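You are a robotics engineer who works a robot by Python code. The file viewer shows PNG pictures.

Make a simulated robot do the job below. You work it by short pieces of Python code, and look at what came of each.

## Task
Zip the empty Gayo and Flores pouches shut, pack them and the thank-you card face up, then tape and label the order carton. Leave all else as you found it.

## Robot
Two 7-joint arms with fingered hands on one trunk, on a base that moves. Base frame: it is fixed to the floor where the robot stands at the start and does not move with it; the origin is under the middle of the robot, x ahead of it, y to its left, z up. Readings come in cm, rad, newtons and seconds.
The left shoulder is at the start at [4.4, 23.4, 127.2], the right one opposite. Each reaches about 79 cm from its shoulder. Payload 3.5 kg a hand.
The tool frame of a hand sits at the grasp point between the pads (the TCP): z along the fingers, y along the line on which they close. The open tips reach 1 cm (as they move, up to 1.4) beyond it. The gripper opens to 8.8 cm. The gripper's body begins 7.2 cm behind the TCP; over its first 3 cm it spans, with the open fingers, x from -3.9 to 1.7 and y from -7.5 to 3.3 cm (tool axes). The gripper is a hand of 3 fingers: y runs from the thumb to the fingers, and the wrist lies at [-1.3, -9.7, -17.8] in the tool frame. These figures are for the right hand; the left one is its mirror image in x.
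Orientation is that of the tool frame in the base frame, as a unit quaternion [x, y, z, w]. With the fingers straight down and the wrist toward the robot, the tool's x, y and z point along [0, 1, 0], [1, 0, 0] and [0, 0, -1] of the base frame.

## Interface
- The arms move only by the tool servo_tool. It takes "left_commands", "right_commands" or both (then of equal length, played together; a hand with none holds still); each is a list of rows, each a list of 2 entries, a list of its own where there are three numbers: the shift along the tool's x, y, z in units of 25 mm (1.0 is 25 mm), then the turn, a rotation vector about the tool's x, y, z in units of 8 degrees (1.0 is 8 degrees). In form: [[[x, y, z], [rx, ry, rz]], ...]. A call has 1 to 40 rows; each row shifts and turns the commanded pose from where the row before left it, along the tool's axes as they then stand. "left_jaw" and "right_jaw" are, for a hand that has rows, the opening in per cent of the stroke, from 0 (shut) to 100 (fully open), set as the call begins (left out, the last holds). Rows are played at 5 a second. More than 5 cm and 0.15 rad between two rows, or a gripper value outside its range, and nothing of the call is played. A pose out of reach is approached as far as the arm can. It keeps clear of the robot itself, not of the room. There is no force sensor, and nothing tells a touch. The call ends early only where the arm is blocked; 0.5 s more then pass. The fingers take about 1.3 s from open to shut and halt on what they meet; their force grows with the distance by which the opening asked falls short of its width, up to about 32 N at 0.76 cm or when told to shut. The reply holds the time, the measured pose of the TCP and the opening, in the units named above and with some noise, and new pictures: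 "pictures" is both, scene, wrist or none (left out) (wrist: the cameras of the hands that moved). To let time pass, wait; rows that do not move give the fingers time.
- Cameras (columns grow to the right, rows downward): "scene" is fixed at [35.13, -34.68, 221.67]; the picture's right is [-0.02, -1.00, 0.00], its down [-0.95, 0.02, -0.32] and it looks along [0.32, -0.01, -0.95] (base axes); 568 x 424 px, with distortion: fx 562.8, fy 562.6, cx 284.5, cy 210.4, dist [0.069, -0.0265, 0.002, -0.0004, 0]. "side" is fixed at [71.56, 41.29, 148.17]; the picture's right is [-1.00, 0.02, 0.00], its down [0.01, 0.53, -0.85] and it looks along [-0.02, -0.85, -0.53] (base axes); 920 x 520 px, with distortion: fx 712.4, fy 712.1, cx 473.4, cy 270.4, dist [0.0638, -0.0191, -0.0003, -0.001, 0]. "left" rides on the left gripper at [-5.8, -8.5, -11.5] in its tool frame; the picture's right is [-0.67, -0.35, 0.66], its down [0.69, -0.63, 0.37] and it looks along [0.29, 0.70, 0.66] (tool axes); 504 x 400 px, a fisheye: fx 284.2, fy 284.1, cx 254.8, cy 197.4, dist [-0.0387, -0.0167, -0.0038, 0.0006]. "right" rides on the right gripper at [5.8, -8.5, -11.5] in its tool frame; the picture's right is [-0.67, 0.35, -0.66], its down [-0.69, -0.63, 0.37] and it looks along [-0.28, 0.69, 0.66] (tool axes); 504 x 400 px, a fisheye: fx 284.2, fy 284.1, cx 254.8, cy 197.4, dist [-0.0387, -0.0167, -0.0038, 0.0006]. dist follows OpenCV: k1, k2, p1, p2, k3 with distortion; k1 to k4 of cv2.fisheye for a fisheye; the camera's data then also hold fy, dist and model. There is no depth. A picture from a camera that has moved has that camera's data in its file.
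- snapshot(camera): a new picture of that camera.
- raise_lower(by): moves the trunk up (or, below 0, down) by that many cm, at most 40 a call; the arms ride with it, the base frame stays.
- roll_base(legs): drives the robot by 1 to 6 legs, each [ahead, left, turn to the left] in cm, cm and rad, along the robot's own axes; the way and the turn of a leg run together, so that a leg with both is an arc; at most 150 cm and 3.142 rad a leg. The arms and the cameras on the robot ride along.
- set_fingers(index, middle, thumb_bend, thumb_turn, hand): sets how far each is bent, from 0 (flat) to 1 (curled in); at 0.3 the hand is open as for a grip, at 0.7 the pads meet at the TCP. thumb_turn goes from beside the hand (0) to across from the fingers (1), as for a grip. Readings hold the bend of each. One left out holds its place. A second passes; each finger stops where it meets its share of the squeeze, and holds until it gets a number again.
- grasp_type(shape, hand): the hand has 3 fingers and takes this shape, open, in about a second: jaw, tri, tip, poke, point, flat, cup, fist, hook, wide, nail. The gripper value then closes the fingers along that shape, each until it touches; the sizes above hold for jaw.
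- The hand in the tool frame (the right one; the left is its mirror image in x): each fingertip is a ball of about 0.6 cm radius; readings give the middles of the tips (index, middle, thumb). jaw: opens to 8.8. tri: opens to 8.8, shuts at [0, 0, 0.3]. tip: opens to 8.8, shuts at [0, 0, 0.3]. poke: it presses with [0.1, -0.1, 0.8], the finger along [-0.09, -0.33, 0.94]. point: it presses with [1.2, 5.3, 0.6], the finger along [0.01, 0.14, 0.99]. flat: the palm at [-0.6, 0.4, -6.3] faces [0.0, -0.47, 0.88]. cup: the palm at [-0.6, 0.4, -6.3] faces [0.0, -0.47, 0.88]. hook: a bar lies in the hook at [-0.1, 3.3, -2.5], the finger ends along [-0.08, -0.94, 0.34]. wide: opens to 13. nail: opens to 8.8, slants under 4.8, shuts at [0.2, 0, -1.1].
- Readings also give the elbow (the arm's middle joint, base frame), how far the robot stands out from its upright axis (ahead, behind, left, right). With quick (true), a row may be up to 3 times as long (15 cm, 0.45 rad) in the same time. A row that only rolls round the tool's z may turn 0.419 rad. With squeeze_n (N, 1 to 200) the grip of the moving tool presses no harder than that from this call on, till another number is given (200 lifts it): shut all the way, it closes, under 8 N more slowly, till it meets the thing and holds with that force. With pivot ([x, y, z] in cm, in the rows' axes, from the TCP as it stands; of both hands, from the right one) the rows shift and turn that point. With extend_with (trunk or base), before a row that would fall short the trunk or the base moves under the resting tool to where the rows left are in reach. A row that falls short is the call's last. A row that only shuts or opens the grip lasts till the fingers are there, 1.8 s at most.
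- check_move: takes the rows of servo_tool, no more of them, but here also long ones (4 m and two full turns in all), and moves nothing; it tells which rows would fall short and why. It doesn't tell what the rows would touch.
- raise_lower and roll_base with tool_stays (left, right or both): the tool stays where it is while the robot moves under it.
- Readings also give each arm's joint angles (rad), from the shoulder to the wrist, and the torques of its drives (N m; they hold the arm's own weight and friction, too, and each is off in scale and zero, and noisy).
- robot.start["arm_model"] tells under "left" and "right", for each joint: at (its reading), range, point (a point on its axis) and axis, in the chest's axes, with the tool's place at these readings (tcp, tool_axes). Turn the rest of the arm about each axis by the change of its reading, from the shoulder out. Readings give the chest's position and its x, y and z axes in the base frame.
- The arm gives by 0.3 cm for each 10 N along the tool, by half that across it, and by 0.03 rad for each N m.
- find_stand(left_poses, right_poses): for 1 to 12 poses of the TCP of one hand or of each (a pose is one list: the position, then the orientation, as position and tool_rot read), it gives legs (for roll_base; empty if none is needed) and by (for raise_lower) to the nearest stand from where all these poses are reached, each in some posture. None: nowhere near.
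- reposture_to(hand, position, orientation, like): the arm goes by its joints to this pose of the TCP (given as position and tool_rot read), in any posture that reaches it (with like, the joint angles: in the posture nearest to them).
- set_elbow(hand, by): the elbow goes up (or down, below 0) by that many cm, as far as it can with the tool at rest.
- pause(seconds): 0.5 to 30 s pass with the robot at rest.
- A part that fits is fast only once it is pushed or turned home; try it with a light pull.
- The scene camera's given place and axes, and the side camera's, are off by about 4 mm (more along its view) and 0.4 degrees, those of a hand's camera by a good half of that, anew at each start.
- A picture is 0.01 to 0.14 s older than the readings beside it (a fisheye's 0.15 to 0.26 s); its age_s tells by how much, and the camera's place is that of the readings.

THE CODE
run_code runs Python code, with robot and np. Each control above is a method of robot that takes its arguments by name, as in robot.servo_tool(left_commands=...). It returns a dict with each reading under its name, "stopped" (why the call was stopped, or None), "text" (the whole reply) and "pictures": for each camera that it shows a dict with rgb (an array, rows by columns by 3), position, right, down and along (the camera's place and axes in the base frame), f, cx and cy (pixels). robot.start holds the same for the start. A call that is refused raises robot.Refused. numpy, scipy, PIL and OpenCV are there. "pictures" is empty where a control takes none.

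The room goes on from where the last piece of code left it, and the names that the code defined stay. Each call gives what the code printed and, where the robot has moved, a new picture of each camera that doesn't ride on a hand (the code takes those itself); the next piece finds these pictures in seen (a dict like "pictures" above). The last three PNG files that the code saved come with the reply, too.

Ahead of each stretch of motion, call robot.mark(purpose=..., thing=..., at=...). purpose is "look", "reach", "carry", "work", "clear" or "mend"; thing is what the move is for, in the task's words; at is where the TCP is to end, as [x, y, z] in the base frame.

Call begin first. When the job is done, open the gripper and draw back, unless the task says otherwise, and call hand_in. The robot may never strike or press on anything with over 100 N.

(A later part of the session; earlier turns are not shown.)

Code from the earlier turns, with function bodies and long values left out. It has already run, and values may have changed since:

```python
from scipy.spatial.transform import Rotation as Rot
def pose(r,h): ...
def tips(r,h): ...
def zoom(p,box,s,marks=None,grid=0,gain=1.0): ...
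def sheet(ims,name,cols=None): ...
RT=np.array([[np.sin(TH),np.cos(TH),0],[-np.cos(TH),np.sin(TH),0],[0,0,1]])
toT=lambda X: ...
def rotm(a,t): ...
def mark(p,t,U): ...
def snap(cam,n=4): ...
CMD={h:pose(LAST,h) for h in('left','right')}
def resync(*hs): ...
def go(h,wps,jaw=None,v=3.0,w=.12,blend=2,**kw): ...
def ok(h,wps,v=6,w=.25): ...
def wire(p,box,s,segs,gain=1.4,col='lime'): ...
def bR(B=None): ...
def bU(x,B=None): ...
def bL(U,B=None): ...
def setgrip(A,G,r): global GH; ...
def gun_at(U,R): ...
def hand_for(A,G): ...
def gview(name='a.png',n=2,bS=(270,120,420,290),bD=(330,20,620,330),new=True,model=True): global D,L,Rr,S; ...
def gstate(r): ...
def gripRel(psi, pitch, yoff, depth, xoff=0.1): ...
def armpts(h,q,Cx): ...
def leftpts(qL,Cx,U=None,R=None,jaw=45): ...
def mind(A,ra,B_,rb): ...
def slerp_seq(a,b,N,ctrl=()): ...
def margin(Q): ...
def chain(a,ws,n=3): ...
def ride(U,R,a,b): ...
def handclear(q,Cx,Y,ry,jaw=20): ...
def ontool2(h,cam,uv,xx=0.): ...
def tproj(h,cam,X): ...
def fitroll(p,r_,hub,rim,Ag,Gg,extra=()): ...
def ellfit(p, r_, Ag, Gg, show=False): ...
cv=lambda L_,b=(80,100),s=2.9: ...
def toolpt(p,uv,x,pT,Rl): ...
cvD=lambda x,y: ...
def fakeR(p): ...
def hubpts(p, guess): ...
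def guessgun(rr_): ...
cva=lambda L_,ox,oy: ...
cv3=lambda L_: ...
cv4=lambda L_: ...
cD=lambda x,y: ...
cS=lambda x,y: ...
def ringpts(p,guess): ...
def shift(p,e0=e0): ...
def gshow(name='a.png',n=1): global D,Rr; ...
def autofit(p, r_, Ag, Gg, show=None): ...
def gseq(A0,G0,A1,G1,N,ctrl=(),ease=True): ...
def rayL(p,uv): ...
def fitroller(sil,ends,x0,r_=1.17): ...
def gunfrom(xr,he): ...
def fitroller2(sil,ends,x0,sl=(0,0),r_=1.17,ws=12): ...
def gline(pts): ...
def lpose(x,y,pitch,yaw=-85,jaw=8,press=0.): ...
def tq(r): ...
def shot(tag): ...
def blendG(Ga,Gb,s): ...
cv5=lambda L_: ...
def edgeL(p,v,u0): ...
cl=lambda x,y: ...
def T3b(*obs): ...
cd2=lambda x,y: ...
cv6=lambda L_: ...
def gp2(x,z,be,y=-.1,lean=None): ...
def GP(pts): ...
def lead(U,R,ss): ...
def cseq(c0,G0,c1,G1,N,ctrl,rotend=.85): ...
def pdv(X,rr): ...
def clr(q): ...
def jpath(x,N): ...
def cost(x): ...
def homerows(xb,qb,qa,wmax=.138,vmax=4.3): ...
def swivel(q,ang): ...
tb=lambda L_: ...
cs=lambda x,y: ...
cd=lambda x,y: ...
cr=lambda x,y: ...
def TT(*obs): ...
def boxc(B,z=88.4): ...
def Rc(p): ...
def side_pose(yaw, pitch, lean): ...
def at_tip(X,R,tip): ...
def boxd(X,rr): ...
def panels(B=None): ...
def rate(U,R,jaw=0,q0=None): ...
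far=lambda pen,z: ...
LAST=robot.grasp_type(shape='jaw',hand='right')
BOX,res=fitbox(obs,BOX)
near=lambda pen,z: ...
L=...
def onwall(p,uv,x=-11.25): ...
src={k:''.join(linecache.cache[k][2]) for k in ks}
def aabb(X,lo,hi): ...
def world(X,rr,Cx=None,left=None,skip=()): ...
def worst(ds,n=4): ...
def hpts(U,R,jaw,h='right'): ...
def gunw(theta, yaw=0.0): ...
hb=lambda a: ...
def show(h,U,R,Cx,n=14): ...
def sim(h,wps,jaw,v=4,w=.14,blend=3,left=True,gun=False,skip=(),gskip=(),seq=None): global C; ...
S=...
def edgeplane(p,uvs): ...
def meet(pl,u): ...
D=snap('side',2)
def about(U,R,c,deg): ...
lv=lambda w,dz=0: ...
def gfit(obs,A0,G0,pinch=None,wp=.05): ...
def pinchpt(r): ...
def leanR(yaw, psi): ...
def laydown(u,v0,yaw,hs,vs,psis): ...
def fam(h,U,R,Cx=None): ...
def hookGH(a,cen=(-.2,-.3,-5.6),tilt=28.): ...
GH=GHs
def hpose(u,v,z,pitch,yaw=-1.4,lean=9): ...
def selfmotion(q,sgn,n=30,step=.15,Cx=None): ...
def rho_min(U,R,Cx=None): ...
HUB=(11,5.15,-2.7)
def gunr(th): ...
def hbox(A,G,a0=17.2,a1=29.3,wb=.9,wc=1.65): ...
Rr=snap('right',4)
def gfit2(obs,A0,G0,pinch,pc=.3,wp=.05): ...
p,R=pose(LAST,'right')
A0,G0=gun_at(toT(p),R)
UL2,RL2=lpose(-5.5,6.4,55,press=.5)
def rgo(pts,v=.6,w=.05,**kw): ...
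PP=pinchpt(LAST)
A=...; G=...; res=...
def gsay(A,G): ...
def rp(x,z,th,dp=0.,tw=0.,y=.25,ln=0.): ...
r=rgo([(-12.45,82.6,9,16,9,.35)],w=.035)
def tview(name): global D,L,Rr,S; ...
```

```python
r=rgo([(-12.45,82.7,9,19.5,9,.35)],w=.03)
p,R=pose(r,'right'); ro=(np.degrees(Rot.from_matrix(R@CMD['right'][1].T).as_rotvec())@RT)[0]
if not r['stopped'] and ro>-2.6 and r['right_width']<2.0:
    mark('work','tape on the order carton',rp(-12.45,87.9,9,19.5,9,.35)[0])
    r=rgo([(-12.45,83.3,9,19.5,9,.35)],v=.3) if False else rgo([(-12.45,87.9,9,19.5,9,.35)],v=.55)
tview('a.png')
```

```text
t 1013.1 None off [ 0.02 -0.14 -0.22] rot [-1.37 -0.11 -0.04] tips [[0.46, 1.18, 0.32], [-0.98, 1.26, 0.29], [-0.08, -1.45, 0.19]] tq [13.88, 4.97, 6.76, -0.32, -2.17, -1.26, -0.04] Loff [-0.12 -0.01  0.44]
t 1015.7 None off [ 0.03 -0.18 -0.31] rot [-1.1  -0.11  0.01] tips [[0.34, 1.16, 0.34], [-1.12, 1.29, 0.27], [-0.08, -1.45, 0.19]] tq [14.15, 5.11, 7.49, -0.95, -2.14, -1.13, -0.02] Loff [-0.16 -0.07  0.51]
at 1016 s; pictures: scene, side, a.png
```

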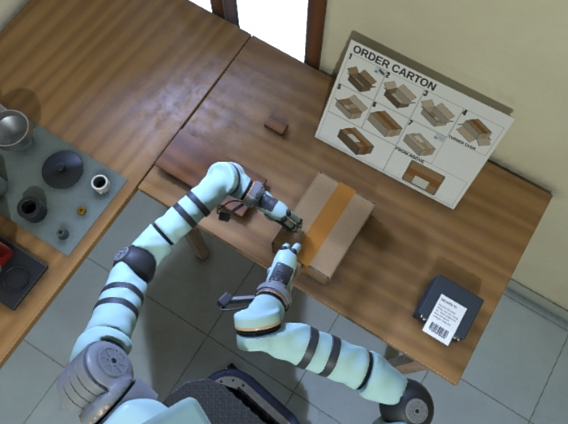

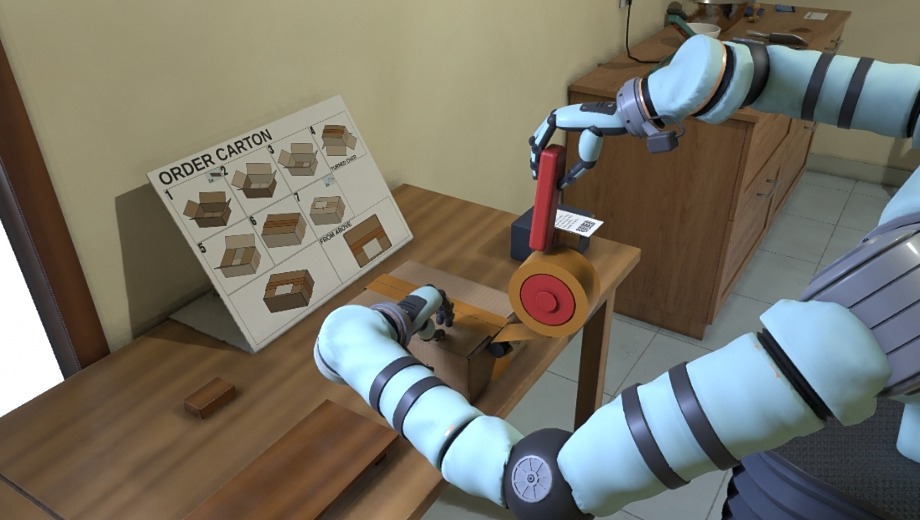

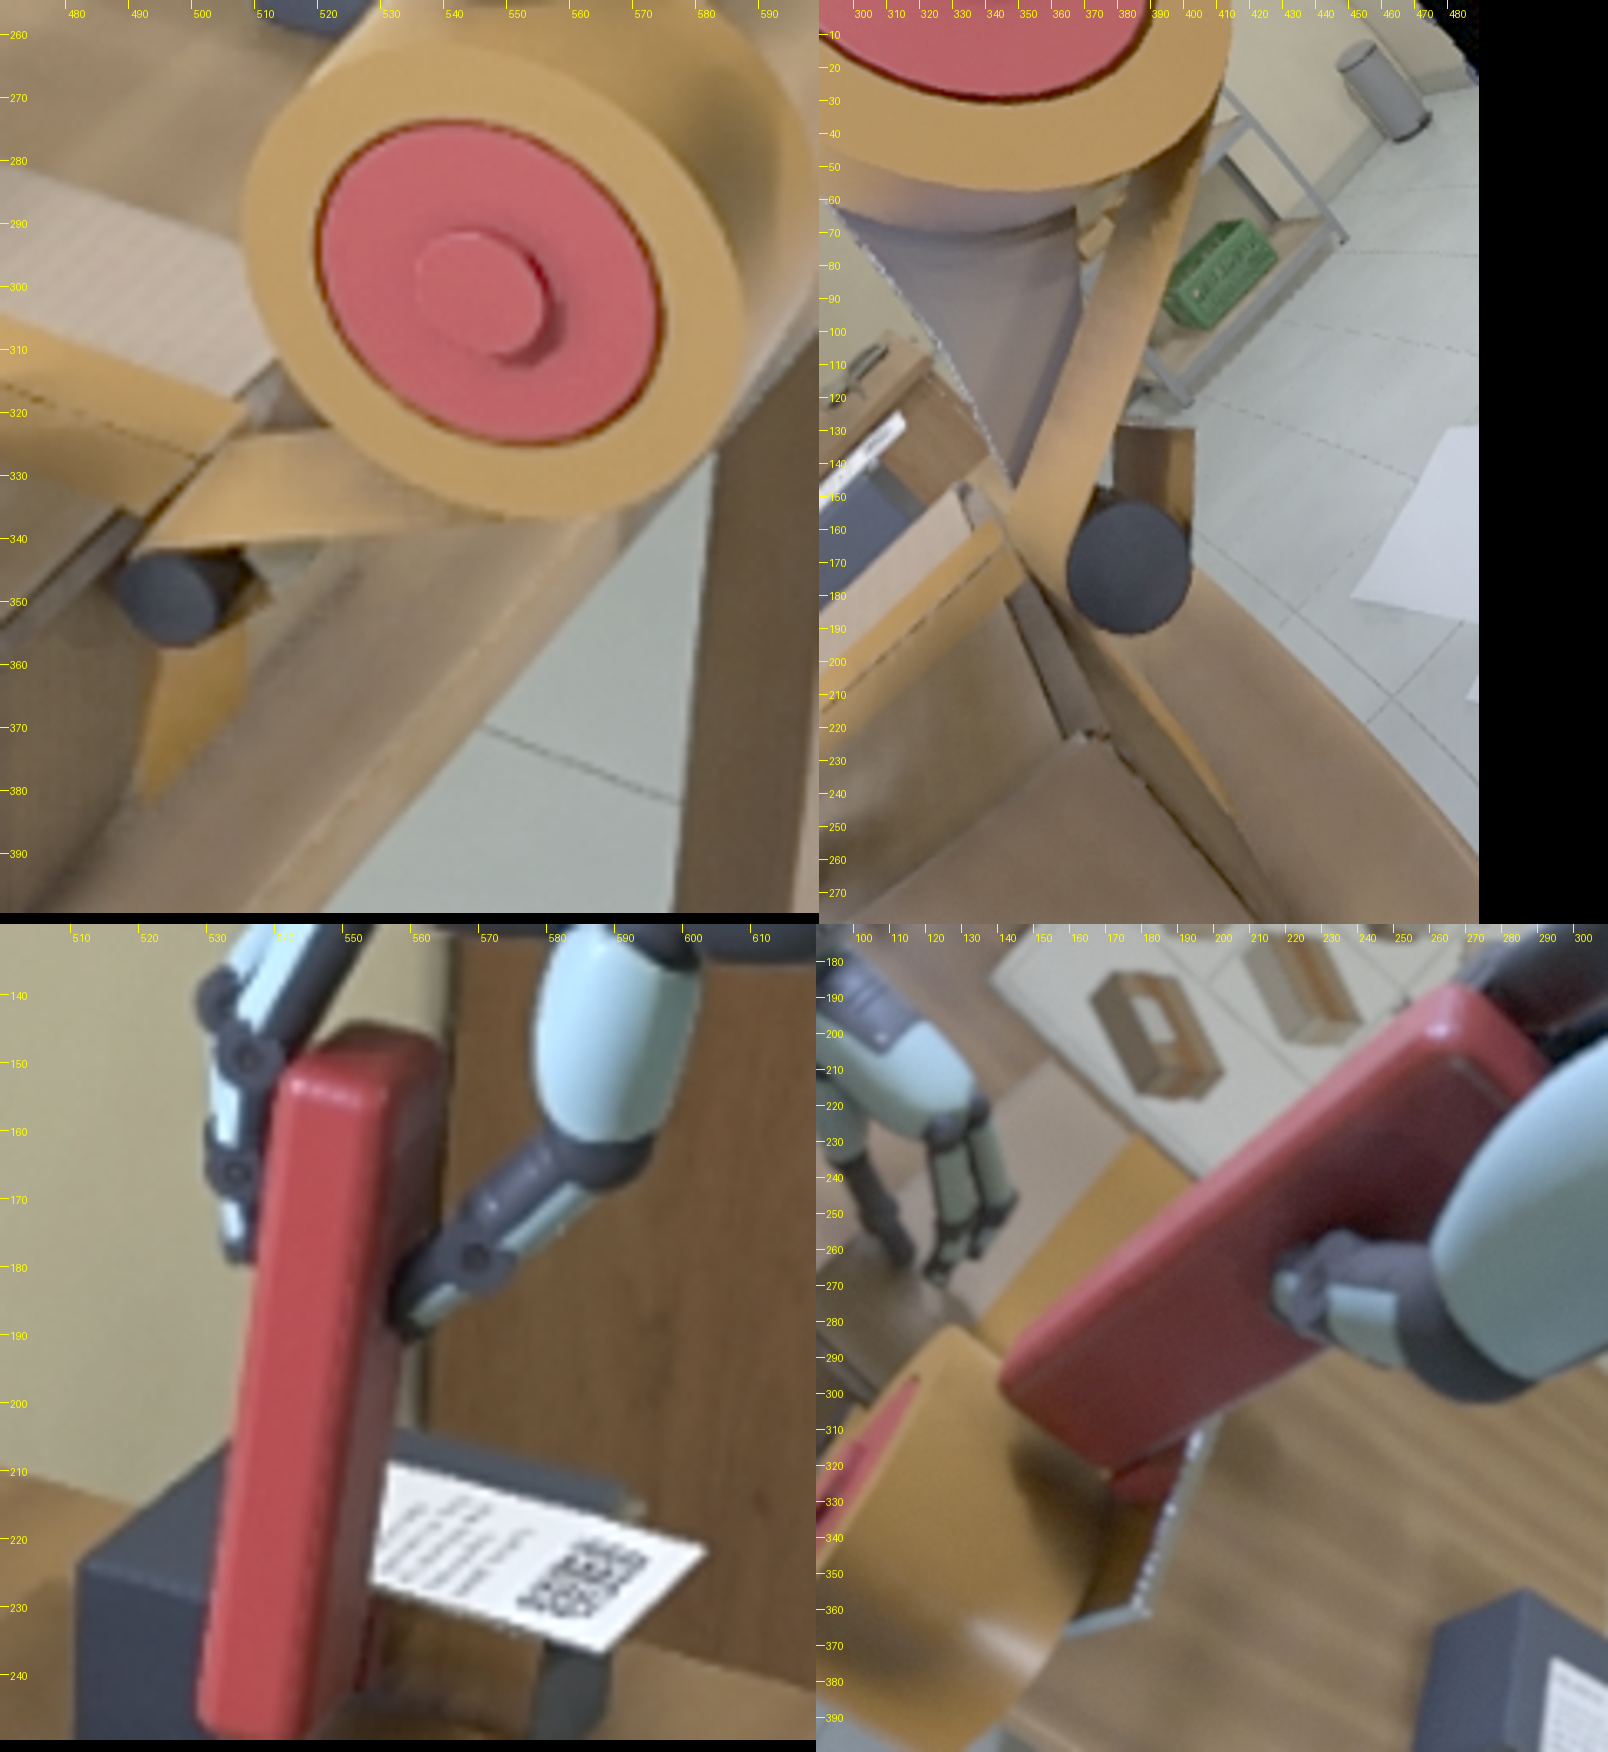

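```python
PP=pinchpt(LAST)
A,G,res=gfit2([(D,(497.3,350.2),'rt'),(D,(546.3,301.7),HUB),(L,(383.3,172.1),'rt',.5),(Rr,(182.8,361),'pc2',.3)],bU([-12.45,.2,87.6]),gunr(9),PP)
gsay(A,G); print(res)
D=snap('side',6); L=snap('left',4)
sheet([zoom(D,(480,325,530,390),14,grid=5,gain=2.0),zoom(L,(335,140,430,255),8,grid=10,gain=2.0)],'b.png')
```

```text
roller [-12.61   1.17  87.54] ends [-12.95   3.65  87.56] [-12.28  -1.31  87.52] lean back 9.1 twist 7.7 tilt -0.5 pinch [25.81  1.05  0.32]
[-0.7 -1.   0.6 -0.2  0.8  0.2 -0.7  0.8  0.7  0.1]
at 1020 s; pictures: b.png
```

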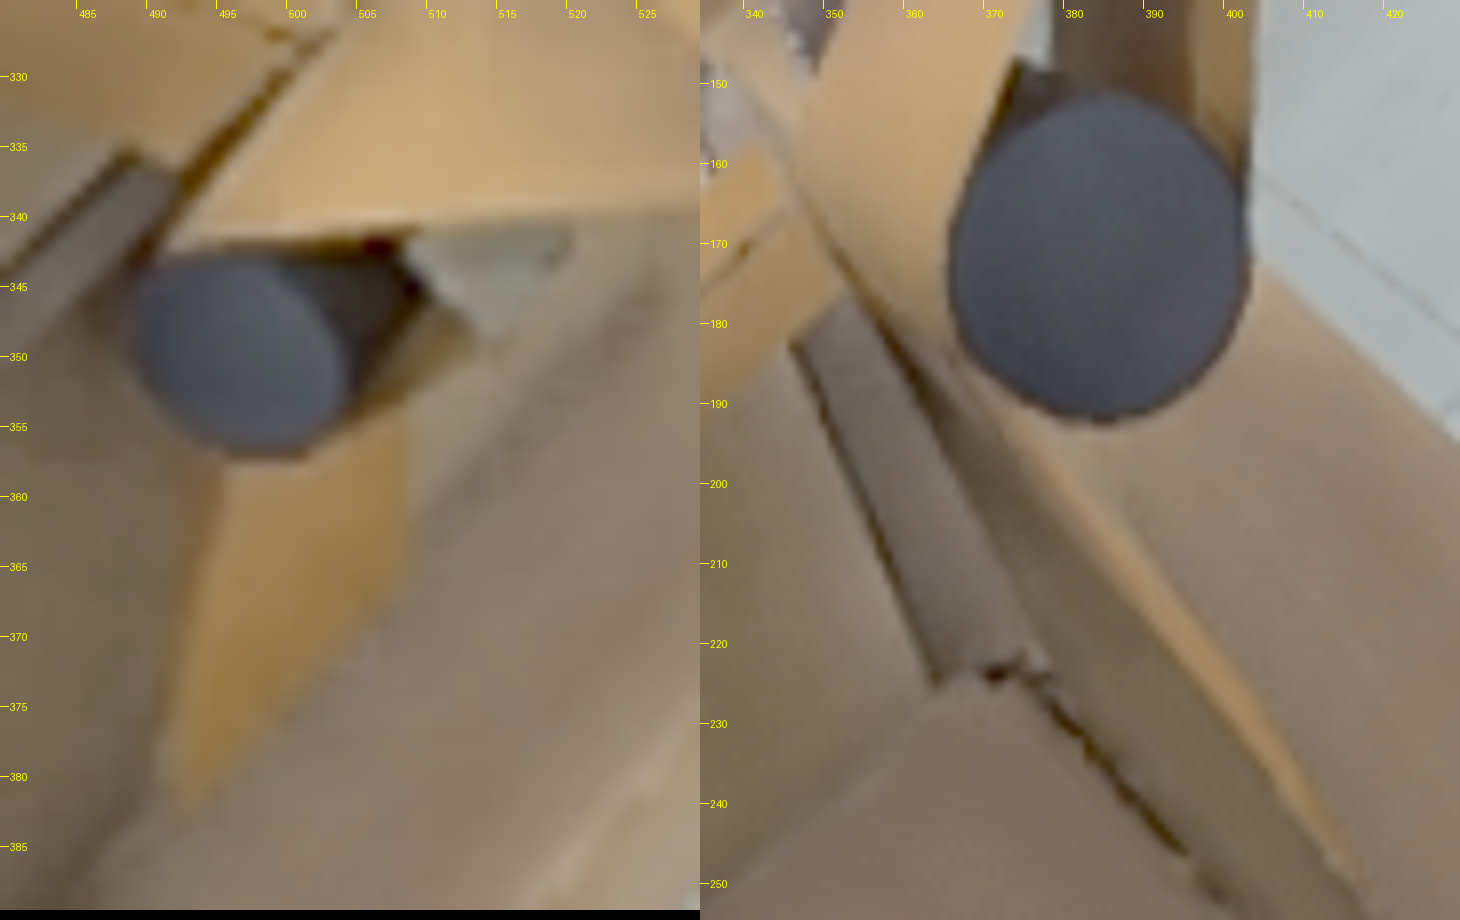

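```python
pts=[(-12.45,88.7,9,19.5,6,.1),(-12.3,89.5,8.5,17.5,4,-.2),(-11.5,89.75,7,16,4,-.4),(-10.4,89.7,5,15.5,4,-.5),(-8.8,89.6,3,15.5,4,-.5)]
print(ok('right',[rp(*x) for x in pts]))
mark('work','tape on the order carton',rp(*pts[-1])[0])
r=rgo(pts,v=.5,w=.04)
D,L,Rr,S=snap('side',4),snap('left',3),snap('right',1),snap('scene',2)
sheet([zoom(D,(450,240,570,400),5.7,grid=10,gain=1.8),zoom(L,(240,40,450,290),3.6,grid=10,gain=1.8),zoom(D,(480,325,530,390),13,grid=5,gain=2.0),zoom(Rr,(70,170,310,400),3.6,grid=10,gain=1.6)],'c.png',2)
```

```text
(True, [1, 2, 3, 4, 5], 'every row is in reach')
t 1026.4 None off [ 0.22 -0.01 -0.1 ] rot [ 0.27 -0.32 -0.18] tips [[0.53, 0.88, 0.16], [-0.91, 0.96, 0.07], [-0.02, -1.8, 0.27]] tq [14.77, 5.01, 6.87, 0.89, -0.93, -0.17, 0.11] Loff [-0.07 -0.04  0.62]
at 1028 s; pictures: scene, side, c.png
```

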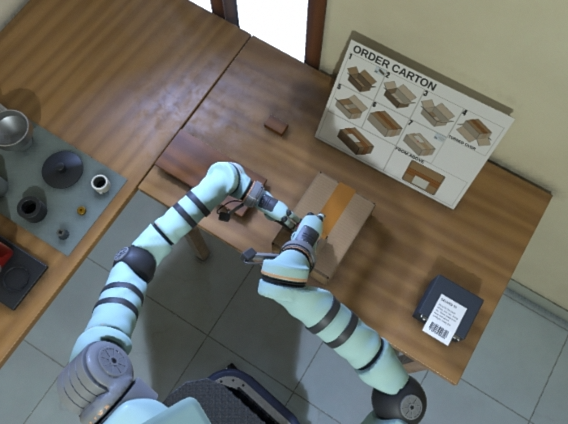

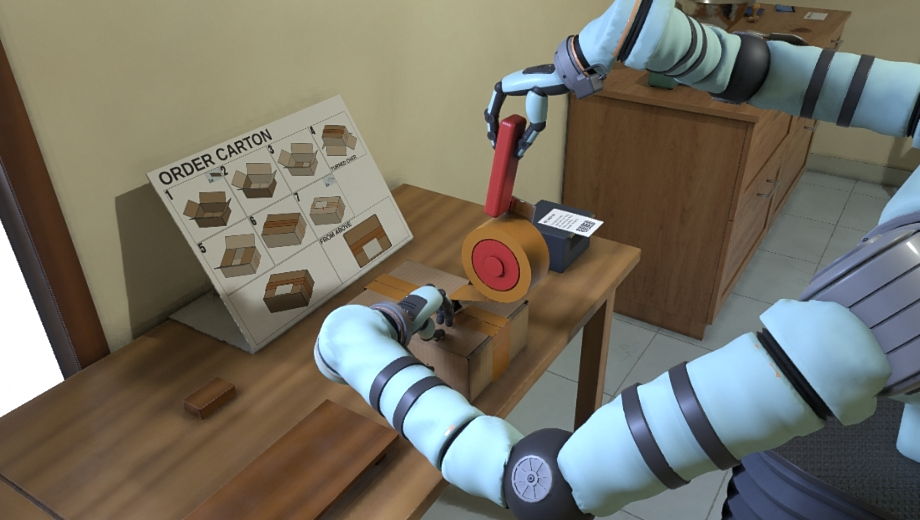

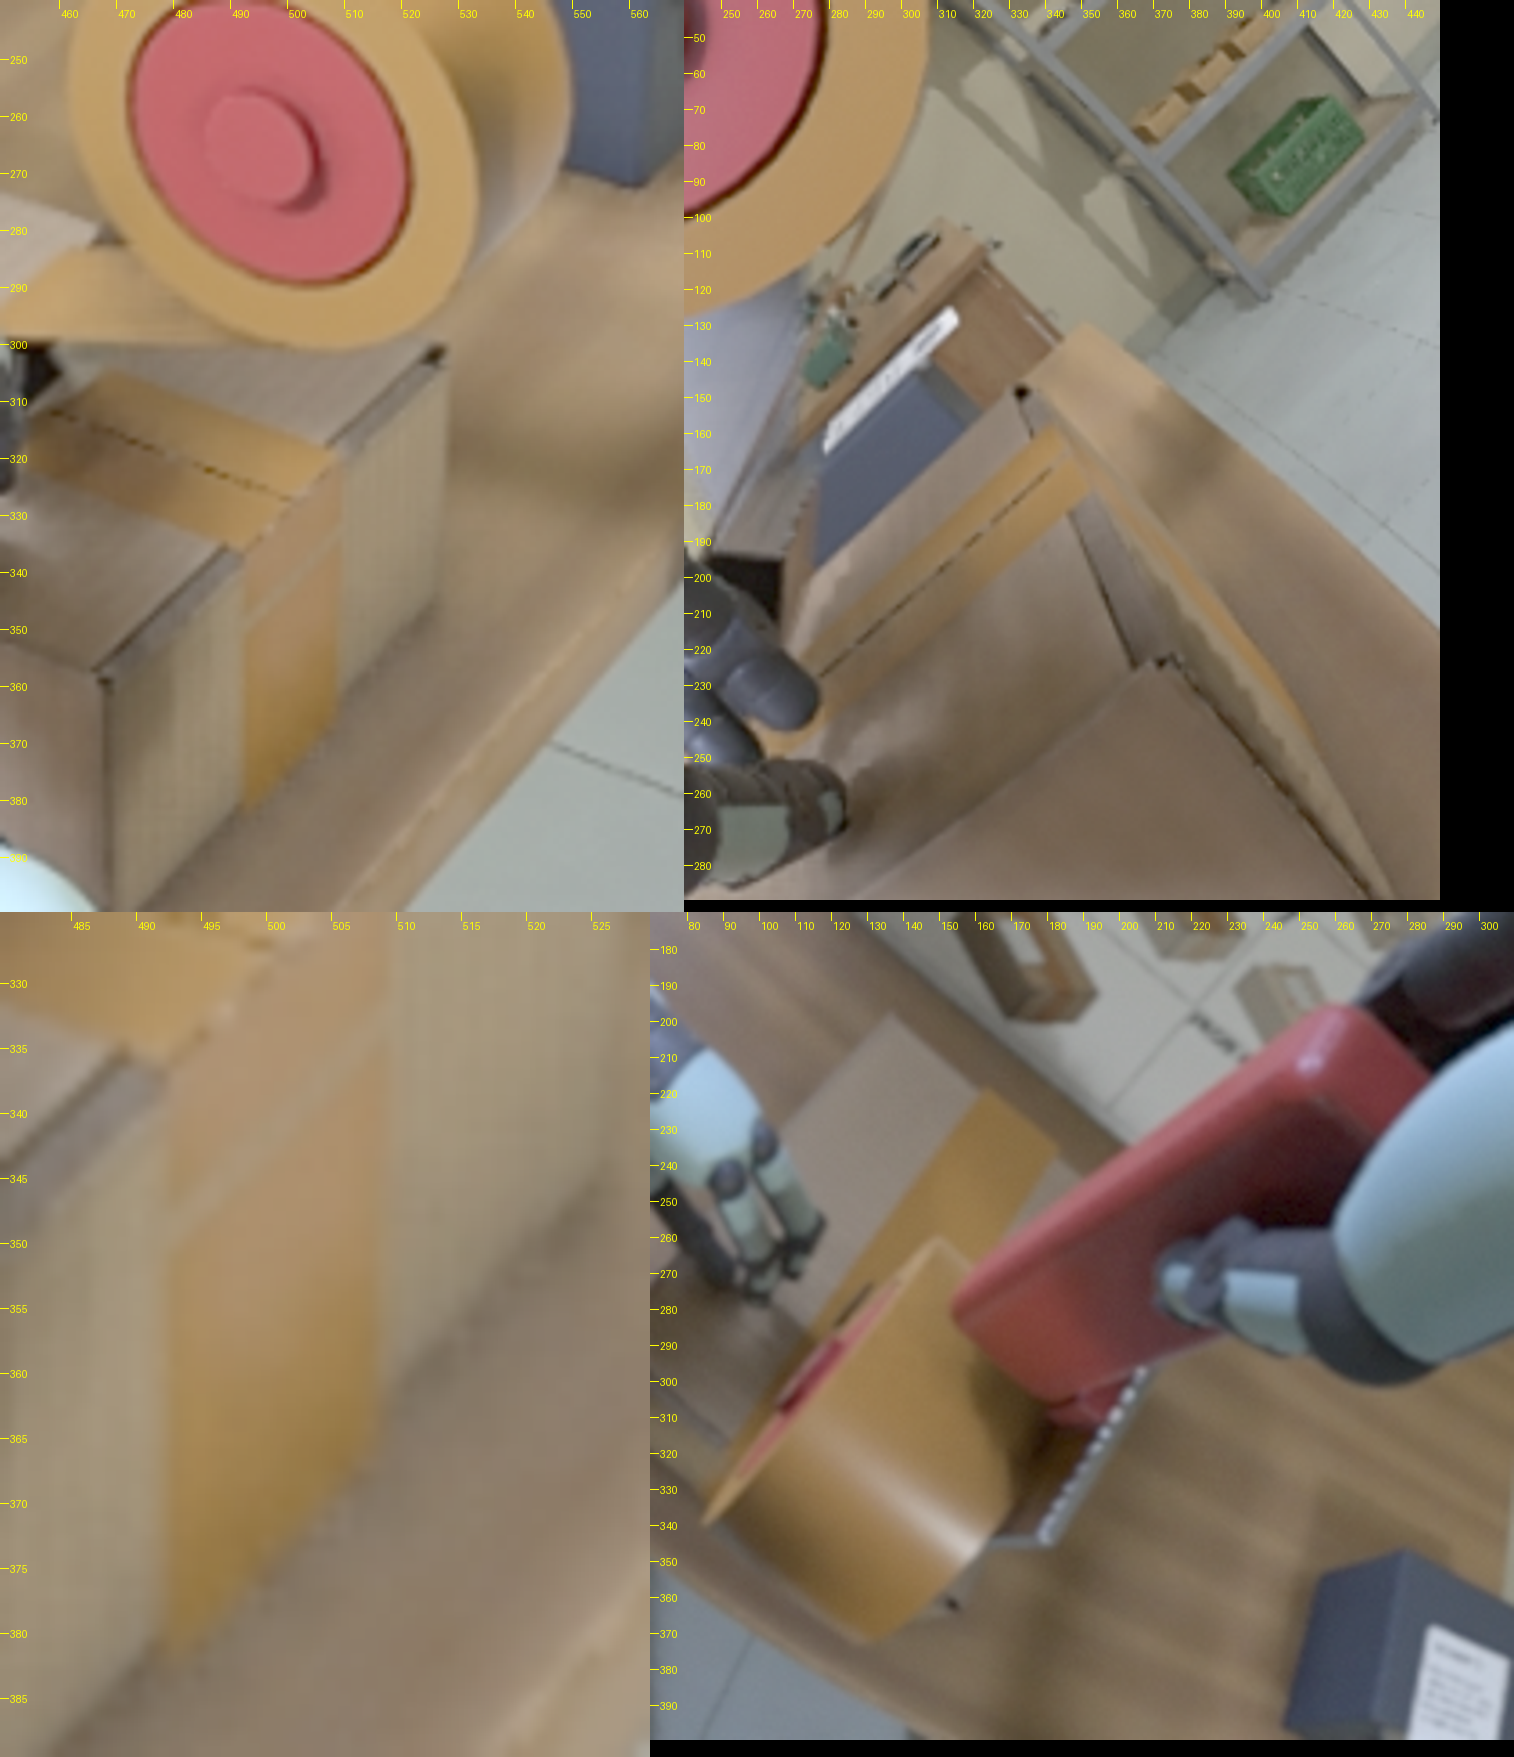

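```python
import inspect
ks=sorted([k for k in src.keys()], key=lambda s:int(''.join(c for c in s if c.isdigit()) or 0))
import linecache,re
ks=sorted([k for k in linecache.cache if re.match(r'code\d+$',k)],key=lambda s:int(s[4:]))
src={k:''.join(linecache.cache[k][2]) for k in ks}
S,D,L,Rr=snap('scene',3),snap('side',3),snap('left',3),snap('right',3)
sheet([zoom(S,(0,0,568,424),1.6),zoom(D,(0,0,920,520),1.0),zoom(L,(0,0,504,400),1.7,gain=1.3),zoom(Rr,(0,0,504,400),1.7,gain=1.3)],'a.png',2)
print(LAST['text'])
```

```text
time_s: 1026.4
left_position: [74.22, -38.3, 90.01]
left_tool_rot: [0.924, -0.232, -0.075, 0.293]
left_width: 0.83
left_shape: jaw
left_bend: [0.67, 0.67, 0.67, 1.0]
left_fingertips: [[-0.52, 0.95, 0.29], [0.88, 0.82, 0.3], [-0.02, -0.93, 0.27]]
left_joint angles: [0.702, 0.663, -0.244, 1.147, 2.388, -1.499, -0.944]
left_joint torques: [4.67, 5.63, -1.29, -0.5, -2.14, -1.07, -0.01]
left_elbow: [63.22, -2.48, 98.83]
right_position: [65.75, -40.63, 115.43]
right_tool_rot: [0.874, 0.47, 0.092, 0.079]
right_width: 1.3
right_shape: jaw
right_bend: [0.7, 0.68, 0.6, 1.0]
right_fingertips: [[0.53, 0.88, 0.16], [-0.91, 0.96, 0.07], [-0.02, -1.8, 0.27]]
right_joint angles: [1.717, 0.284, -0.911, 1.553, 1.417, -2.056, 1.988]
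right_joint torques: [14.77, 5.01, 6.87, 0.89, -0.93, -0.17, 0.11]
right_elbow: [33.94, -54.46, 120.81]
right joints allow a turn about the tool's z of: [0.873, -2.269]
trunk travel left (down, up): [-25.0, 20.5]
robot x, y, heading: [18.91, -16.15, -0.727]
stands out: [58.8, 26.4, 46.7, 30.2]
chest position: [19.69, -16.36, 117.38]
chest axes: [[0.7443, -0.6579, -0.115], [0.6622, 0.7493, -0.0006], [0.0865, -0.0757, 0.9934]]
at 1032 s; pictures: a.png
```

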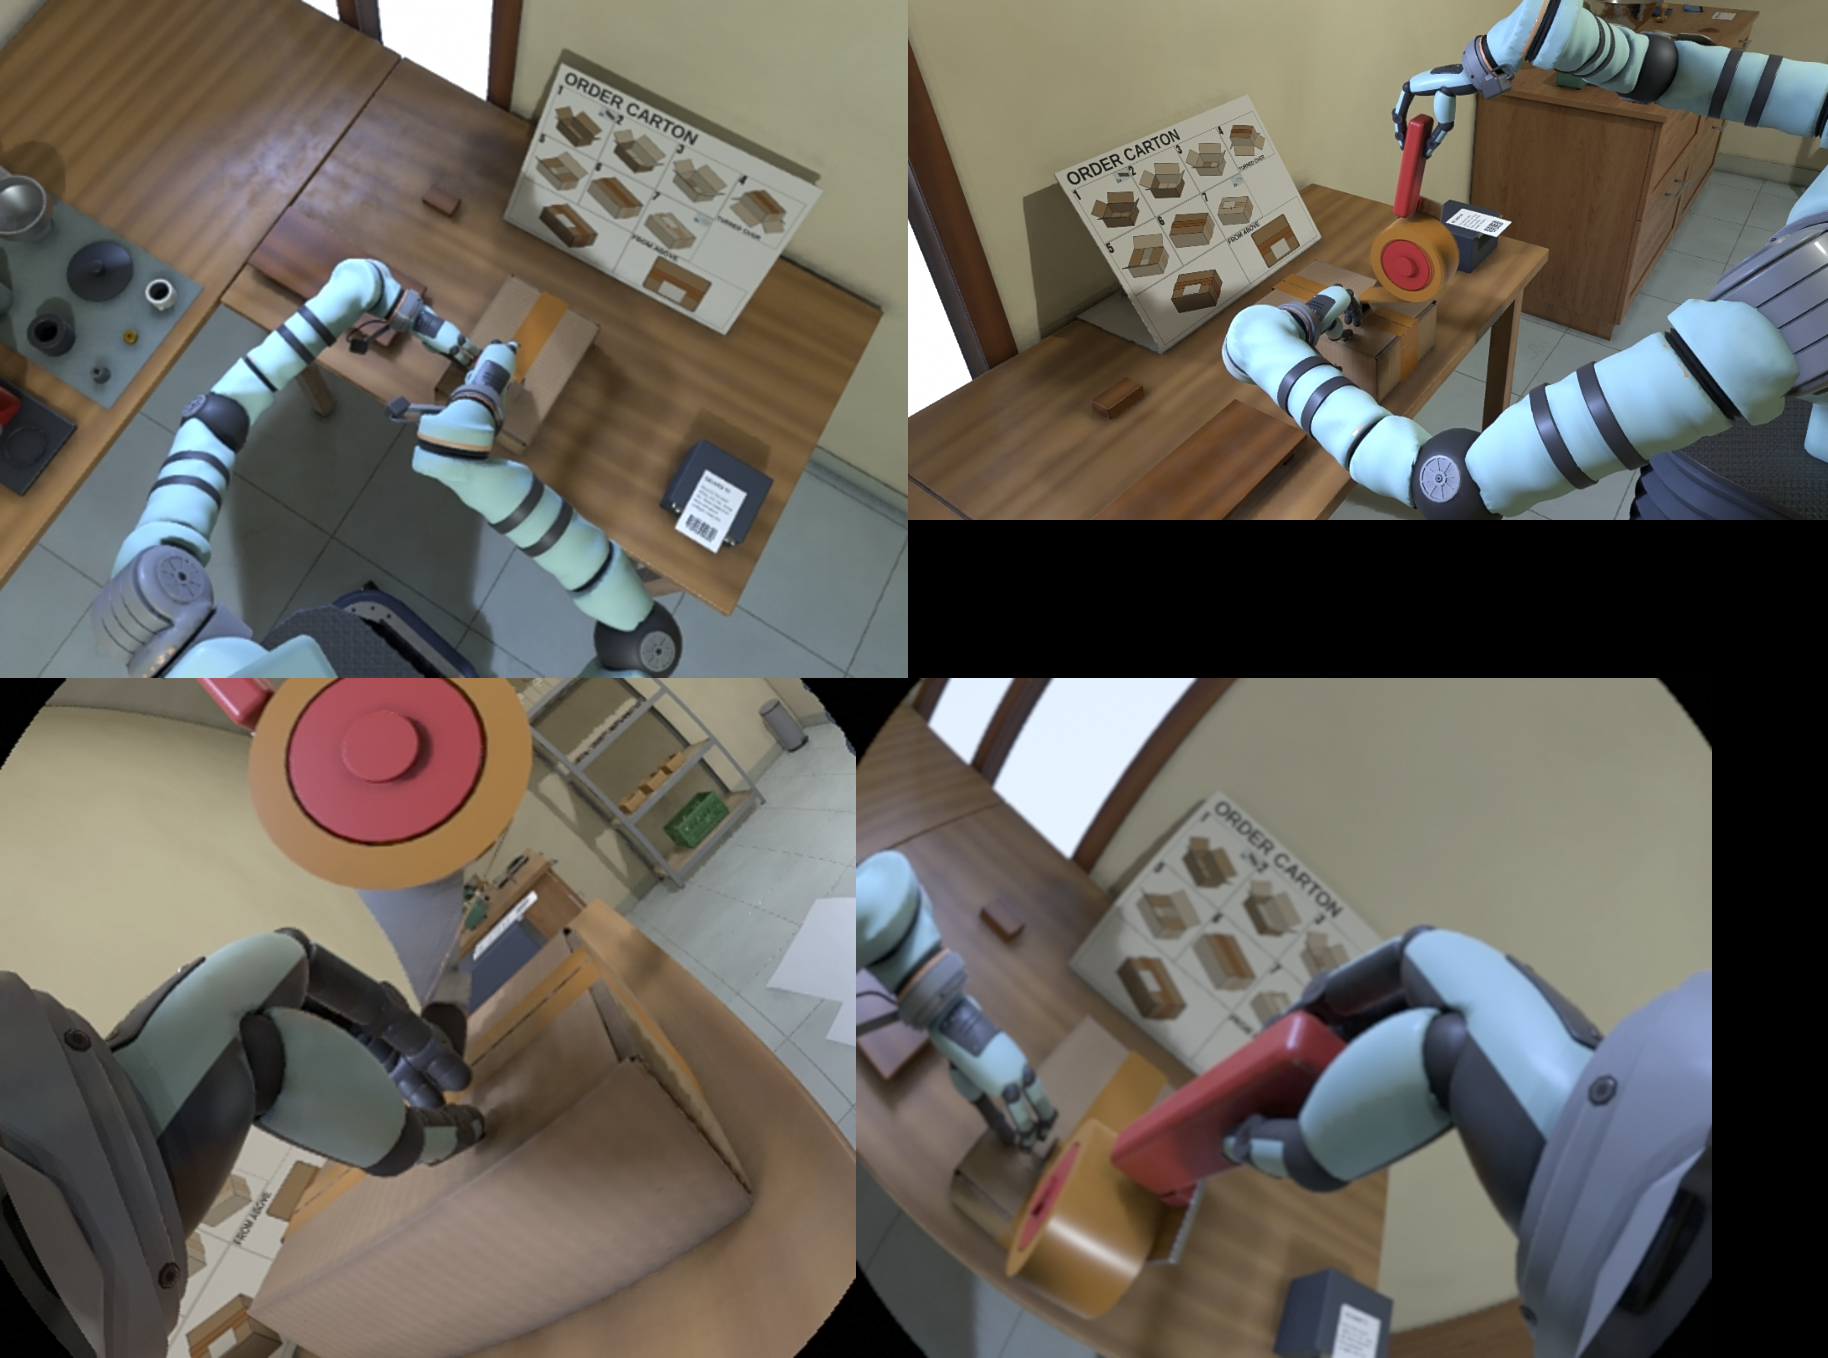

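```python
S,D,L,Rr=snap('scene',6),snap('side',6),snap('left',4),snap('right',4)
sheet([zoom(D,(360,190,570,410),4.4,grid=10,gain=1.5),zoom(L,(180,80,480,380),3.1,grid=20,gain=1.6),zoom(S,(310,25,520,215),4.4,gain=1.),zoom(D,(145,90,420,355),3.3,gain=1.)],'b.png',2)
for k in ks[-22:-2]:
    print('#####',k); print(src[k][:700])
```

```text
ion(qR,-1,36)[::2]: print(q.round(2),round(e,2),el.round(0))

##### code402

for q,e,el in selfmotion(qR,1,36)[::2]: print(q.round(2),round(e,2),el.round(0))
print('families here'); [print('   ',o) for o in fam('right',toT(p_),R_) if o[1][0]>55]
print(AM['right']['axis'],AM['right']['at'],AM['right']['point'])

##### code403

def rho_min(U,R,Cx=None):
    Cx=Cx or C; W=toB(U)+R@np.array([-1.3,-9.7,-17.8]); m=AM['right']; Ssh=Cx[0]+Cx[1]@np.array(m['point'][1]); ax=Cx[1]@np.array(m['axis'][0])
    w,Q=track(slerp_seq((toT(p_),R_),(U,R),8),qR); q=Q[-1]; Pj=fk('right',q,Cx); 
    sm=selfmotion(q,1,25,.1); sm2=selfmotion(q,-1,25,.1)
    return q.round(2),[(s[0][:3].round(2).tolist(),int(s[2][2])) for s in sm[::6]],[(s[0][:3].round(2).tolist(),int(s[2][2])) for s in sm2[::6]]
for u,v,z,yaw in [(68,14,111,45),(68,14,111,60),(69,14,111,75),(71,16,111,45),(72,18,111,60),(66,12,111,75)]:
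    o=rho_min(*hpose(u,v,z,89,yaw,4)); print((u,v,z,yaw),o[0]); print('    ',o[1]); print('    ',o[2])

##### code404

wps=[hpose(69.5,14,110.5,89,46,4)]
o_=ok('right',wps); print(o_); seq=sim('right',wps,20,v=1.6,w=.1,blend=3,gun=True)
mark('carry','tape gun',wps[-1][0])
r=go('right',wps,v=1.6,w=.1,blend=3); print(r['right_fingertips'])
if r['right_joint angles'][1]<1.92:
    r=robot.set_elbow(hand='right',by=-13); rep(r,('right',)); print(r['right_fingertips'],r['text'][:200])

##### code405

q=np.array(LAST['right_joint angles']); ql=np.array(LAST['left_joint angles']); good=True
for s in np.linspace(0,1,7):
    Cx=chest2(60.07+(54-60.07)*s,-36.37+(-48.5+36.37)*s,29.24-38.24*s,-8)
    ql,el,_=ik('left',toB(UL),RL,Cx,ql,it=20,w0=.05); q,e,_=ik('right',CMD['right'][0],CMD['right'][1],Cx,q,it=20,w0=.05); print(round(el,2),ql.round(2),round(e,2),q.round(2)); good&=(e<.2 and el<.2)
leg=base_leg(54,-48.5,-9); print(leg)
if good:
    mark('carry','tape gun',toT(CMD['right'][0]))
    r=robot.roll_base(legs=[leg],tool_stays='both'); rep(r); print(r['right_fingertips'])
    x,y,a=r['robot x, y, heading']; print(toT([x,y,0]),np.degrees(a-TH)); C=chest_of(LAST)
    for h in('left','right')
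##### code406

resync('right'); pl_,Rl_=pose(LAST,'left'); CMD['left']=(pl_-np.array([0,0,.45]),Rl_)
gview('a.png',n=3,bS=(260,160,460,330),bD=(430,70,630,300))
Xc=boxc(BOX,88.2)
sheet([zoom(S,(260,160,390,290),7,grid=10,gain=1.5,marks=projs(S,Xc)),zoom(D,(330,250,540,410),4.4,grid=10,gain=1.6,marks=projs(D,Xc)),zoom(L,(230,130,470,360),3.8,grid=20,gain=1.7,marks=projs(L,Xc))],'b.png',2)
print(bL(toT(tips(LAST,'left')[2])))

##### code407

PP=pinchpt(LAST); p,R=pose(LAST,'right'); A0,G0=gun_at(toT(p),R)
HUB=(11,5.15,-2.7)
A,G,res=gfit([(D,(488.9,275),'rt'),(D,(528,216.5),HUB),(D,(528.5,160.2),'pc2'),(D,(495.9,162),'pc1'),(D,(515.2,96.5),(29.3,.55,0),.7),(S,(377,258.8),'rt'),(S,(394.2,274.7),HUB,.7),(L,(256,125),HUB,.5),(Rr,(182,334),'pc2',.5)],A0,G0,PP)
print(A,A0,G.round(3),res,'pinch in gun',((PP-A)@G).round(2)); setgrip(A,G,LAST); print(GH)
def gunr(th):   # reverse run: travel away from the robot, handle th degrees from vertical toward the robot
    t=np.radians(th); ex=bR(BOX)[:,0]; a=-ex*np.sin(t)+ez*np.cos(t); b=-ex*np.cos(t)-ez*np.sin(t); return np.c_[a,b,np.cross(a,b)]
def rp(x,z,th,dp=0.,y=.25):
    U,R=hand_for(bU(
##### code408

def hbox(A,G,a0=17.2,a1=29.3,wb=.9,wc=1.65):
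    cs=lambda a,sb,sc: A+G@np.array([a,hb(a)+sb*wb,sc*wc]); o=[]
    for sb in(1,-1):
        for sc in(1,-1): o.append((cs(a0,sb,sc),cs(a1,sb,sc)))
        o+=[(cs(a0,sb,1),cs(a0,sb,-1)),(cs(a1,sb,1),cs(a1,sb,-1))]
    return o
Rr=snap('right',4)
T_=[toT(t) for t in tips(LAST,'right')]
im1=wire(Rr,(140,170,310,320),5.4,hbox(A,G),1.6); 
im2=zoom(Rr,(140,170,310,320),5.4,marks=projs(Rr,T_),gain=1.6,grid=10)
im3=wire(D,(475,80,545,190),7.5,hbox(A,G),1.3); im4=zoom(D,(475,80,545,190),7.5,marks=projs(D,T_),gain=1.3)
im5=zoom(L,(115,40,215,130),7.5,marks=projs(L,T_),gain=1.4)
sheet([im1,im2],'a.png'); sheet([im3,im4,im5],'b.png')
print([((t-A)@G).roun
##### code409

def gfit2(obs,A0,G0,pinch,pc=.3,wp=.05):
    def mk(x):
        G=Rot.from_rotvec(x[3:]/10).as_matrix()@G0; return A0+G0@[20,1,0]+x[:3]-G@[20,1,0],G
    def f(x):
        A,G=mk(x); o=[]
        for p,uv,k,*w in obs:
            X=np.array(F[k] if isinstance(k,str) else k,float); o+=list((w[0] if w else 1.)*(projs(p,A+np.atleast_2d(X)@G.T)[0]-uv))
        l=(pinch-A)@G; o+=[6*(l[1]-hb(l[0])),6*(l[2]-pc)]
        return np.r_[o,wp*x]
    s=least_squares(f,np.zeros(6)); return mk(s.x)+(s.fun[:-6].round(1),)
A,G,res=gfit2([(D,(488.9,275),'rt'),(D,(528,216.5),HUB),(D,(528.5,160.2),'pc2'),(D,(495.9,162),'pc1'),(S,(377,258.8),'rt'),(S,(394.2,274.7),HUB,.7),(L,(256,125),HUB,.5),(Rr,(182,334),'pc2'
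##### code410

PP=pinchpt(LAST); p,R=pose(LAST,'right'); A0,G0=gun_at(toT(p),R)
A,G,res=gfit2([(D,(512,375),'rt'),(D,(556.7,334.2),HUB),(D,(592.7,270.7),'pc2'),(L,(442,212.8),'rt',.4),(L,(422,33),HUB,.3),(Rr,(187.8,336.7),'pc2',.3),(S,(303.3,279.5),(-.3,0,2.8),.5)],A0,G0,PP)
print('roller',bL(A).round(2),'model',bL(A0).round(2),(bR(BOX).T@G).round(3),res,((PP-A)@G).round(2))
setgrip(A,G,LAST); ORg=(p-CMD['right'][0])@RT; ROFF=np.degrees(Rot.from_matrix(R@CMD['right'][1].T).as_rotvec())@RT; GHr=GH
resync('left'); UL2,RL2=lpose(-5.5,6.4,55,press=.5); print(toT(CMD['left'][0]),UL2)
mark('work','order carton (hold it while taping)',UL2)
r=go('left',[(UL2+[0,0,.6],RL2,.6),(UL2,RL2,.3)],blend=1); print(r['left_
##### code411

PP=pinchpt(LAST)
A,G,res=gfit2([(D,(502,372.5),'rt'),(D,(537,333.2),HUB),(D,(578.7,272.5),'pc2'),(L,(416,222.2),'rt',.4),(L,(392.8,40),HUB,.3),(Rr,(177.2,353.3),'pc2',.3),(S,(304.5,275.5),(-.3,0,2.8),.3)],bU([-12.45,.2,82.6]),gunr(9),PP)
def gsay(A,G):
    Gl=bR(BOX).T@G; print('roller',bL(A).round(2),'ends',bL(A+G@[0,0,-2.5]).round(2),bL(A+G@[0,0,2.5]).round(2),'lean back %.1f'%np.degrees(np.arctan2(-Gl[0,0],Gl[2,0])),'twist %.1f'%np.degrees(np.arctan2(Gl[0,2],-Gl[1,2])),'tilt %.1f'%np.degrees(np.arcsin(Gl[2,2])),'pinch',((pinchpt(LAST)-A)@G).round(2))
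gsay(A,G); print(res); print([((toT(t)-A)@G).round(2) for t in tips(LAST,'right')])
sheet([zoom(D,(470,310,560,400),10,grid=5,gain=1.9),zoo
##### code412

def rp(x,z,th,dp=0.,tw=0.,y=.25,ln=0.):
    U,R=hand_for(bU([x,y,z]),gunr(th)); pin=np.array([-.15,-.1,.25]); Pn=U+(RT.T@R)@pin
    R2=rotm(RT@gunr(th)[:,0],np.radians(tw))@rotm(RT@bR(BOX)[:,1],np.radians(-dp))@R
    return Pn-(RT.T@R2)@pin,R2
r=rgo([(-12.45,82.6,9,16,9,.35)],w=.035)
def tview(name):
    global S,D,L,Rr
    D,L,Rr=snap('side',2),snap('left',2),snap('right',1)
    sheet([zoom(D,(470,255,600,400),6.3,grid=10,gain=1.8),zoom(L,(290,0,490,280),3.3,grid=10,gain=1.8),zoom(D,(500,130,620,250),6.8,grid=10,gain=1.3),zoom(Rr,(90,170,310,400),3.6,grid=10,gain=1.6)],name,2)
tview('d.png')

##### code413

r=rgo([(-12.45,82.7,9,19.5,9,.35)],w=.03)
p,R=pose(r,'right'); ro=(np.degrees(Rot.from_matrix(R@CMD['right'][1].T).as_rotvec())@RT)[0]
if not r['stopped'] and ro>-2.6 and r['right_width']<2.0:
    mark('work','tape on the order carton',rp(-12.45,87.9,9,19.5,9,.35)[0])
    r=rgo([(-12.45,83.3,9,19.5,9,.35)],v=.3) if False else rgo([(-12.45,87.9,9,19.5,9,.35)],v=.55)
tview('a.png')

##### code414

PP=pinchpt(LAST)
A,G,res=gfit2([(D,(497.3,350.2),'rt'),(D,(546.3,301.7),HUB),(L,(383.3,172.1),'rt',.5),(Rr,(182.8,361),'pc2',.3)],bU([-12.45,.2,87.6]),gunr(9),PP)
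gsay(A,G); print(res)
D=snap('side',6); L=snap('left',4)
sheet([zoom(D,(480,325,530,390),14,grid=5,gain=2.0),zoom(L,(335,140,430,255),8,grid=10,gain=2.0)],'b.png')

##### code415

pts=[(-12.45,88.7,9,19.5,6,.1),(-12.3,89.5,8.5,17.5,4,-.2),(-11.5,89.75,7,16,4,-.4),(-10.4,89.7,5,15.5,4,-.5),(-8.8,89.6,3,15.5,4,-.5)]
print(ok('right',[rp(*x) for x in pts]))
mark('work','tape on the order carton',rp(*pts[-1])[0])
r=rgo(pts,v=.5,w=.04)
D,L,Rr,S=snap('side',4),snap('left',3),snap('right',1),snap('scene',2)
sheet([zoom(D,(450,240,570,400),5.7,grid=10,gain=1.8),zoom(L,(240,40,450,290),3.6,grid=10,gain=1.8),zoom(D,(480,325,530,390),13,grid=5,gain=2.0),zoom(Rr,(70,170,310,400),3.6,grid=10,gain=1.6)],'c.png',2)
at 1038 s; pictures: b.png
```

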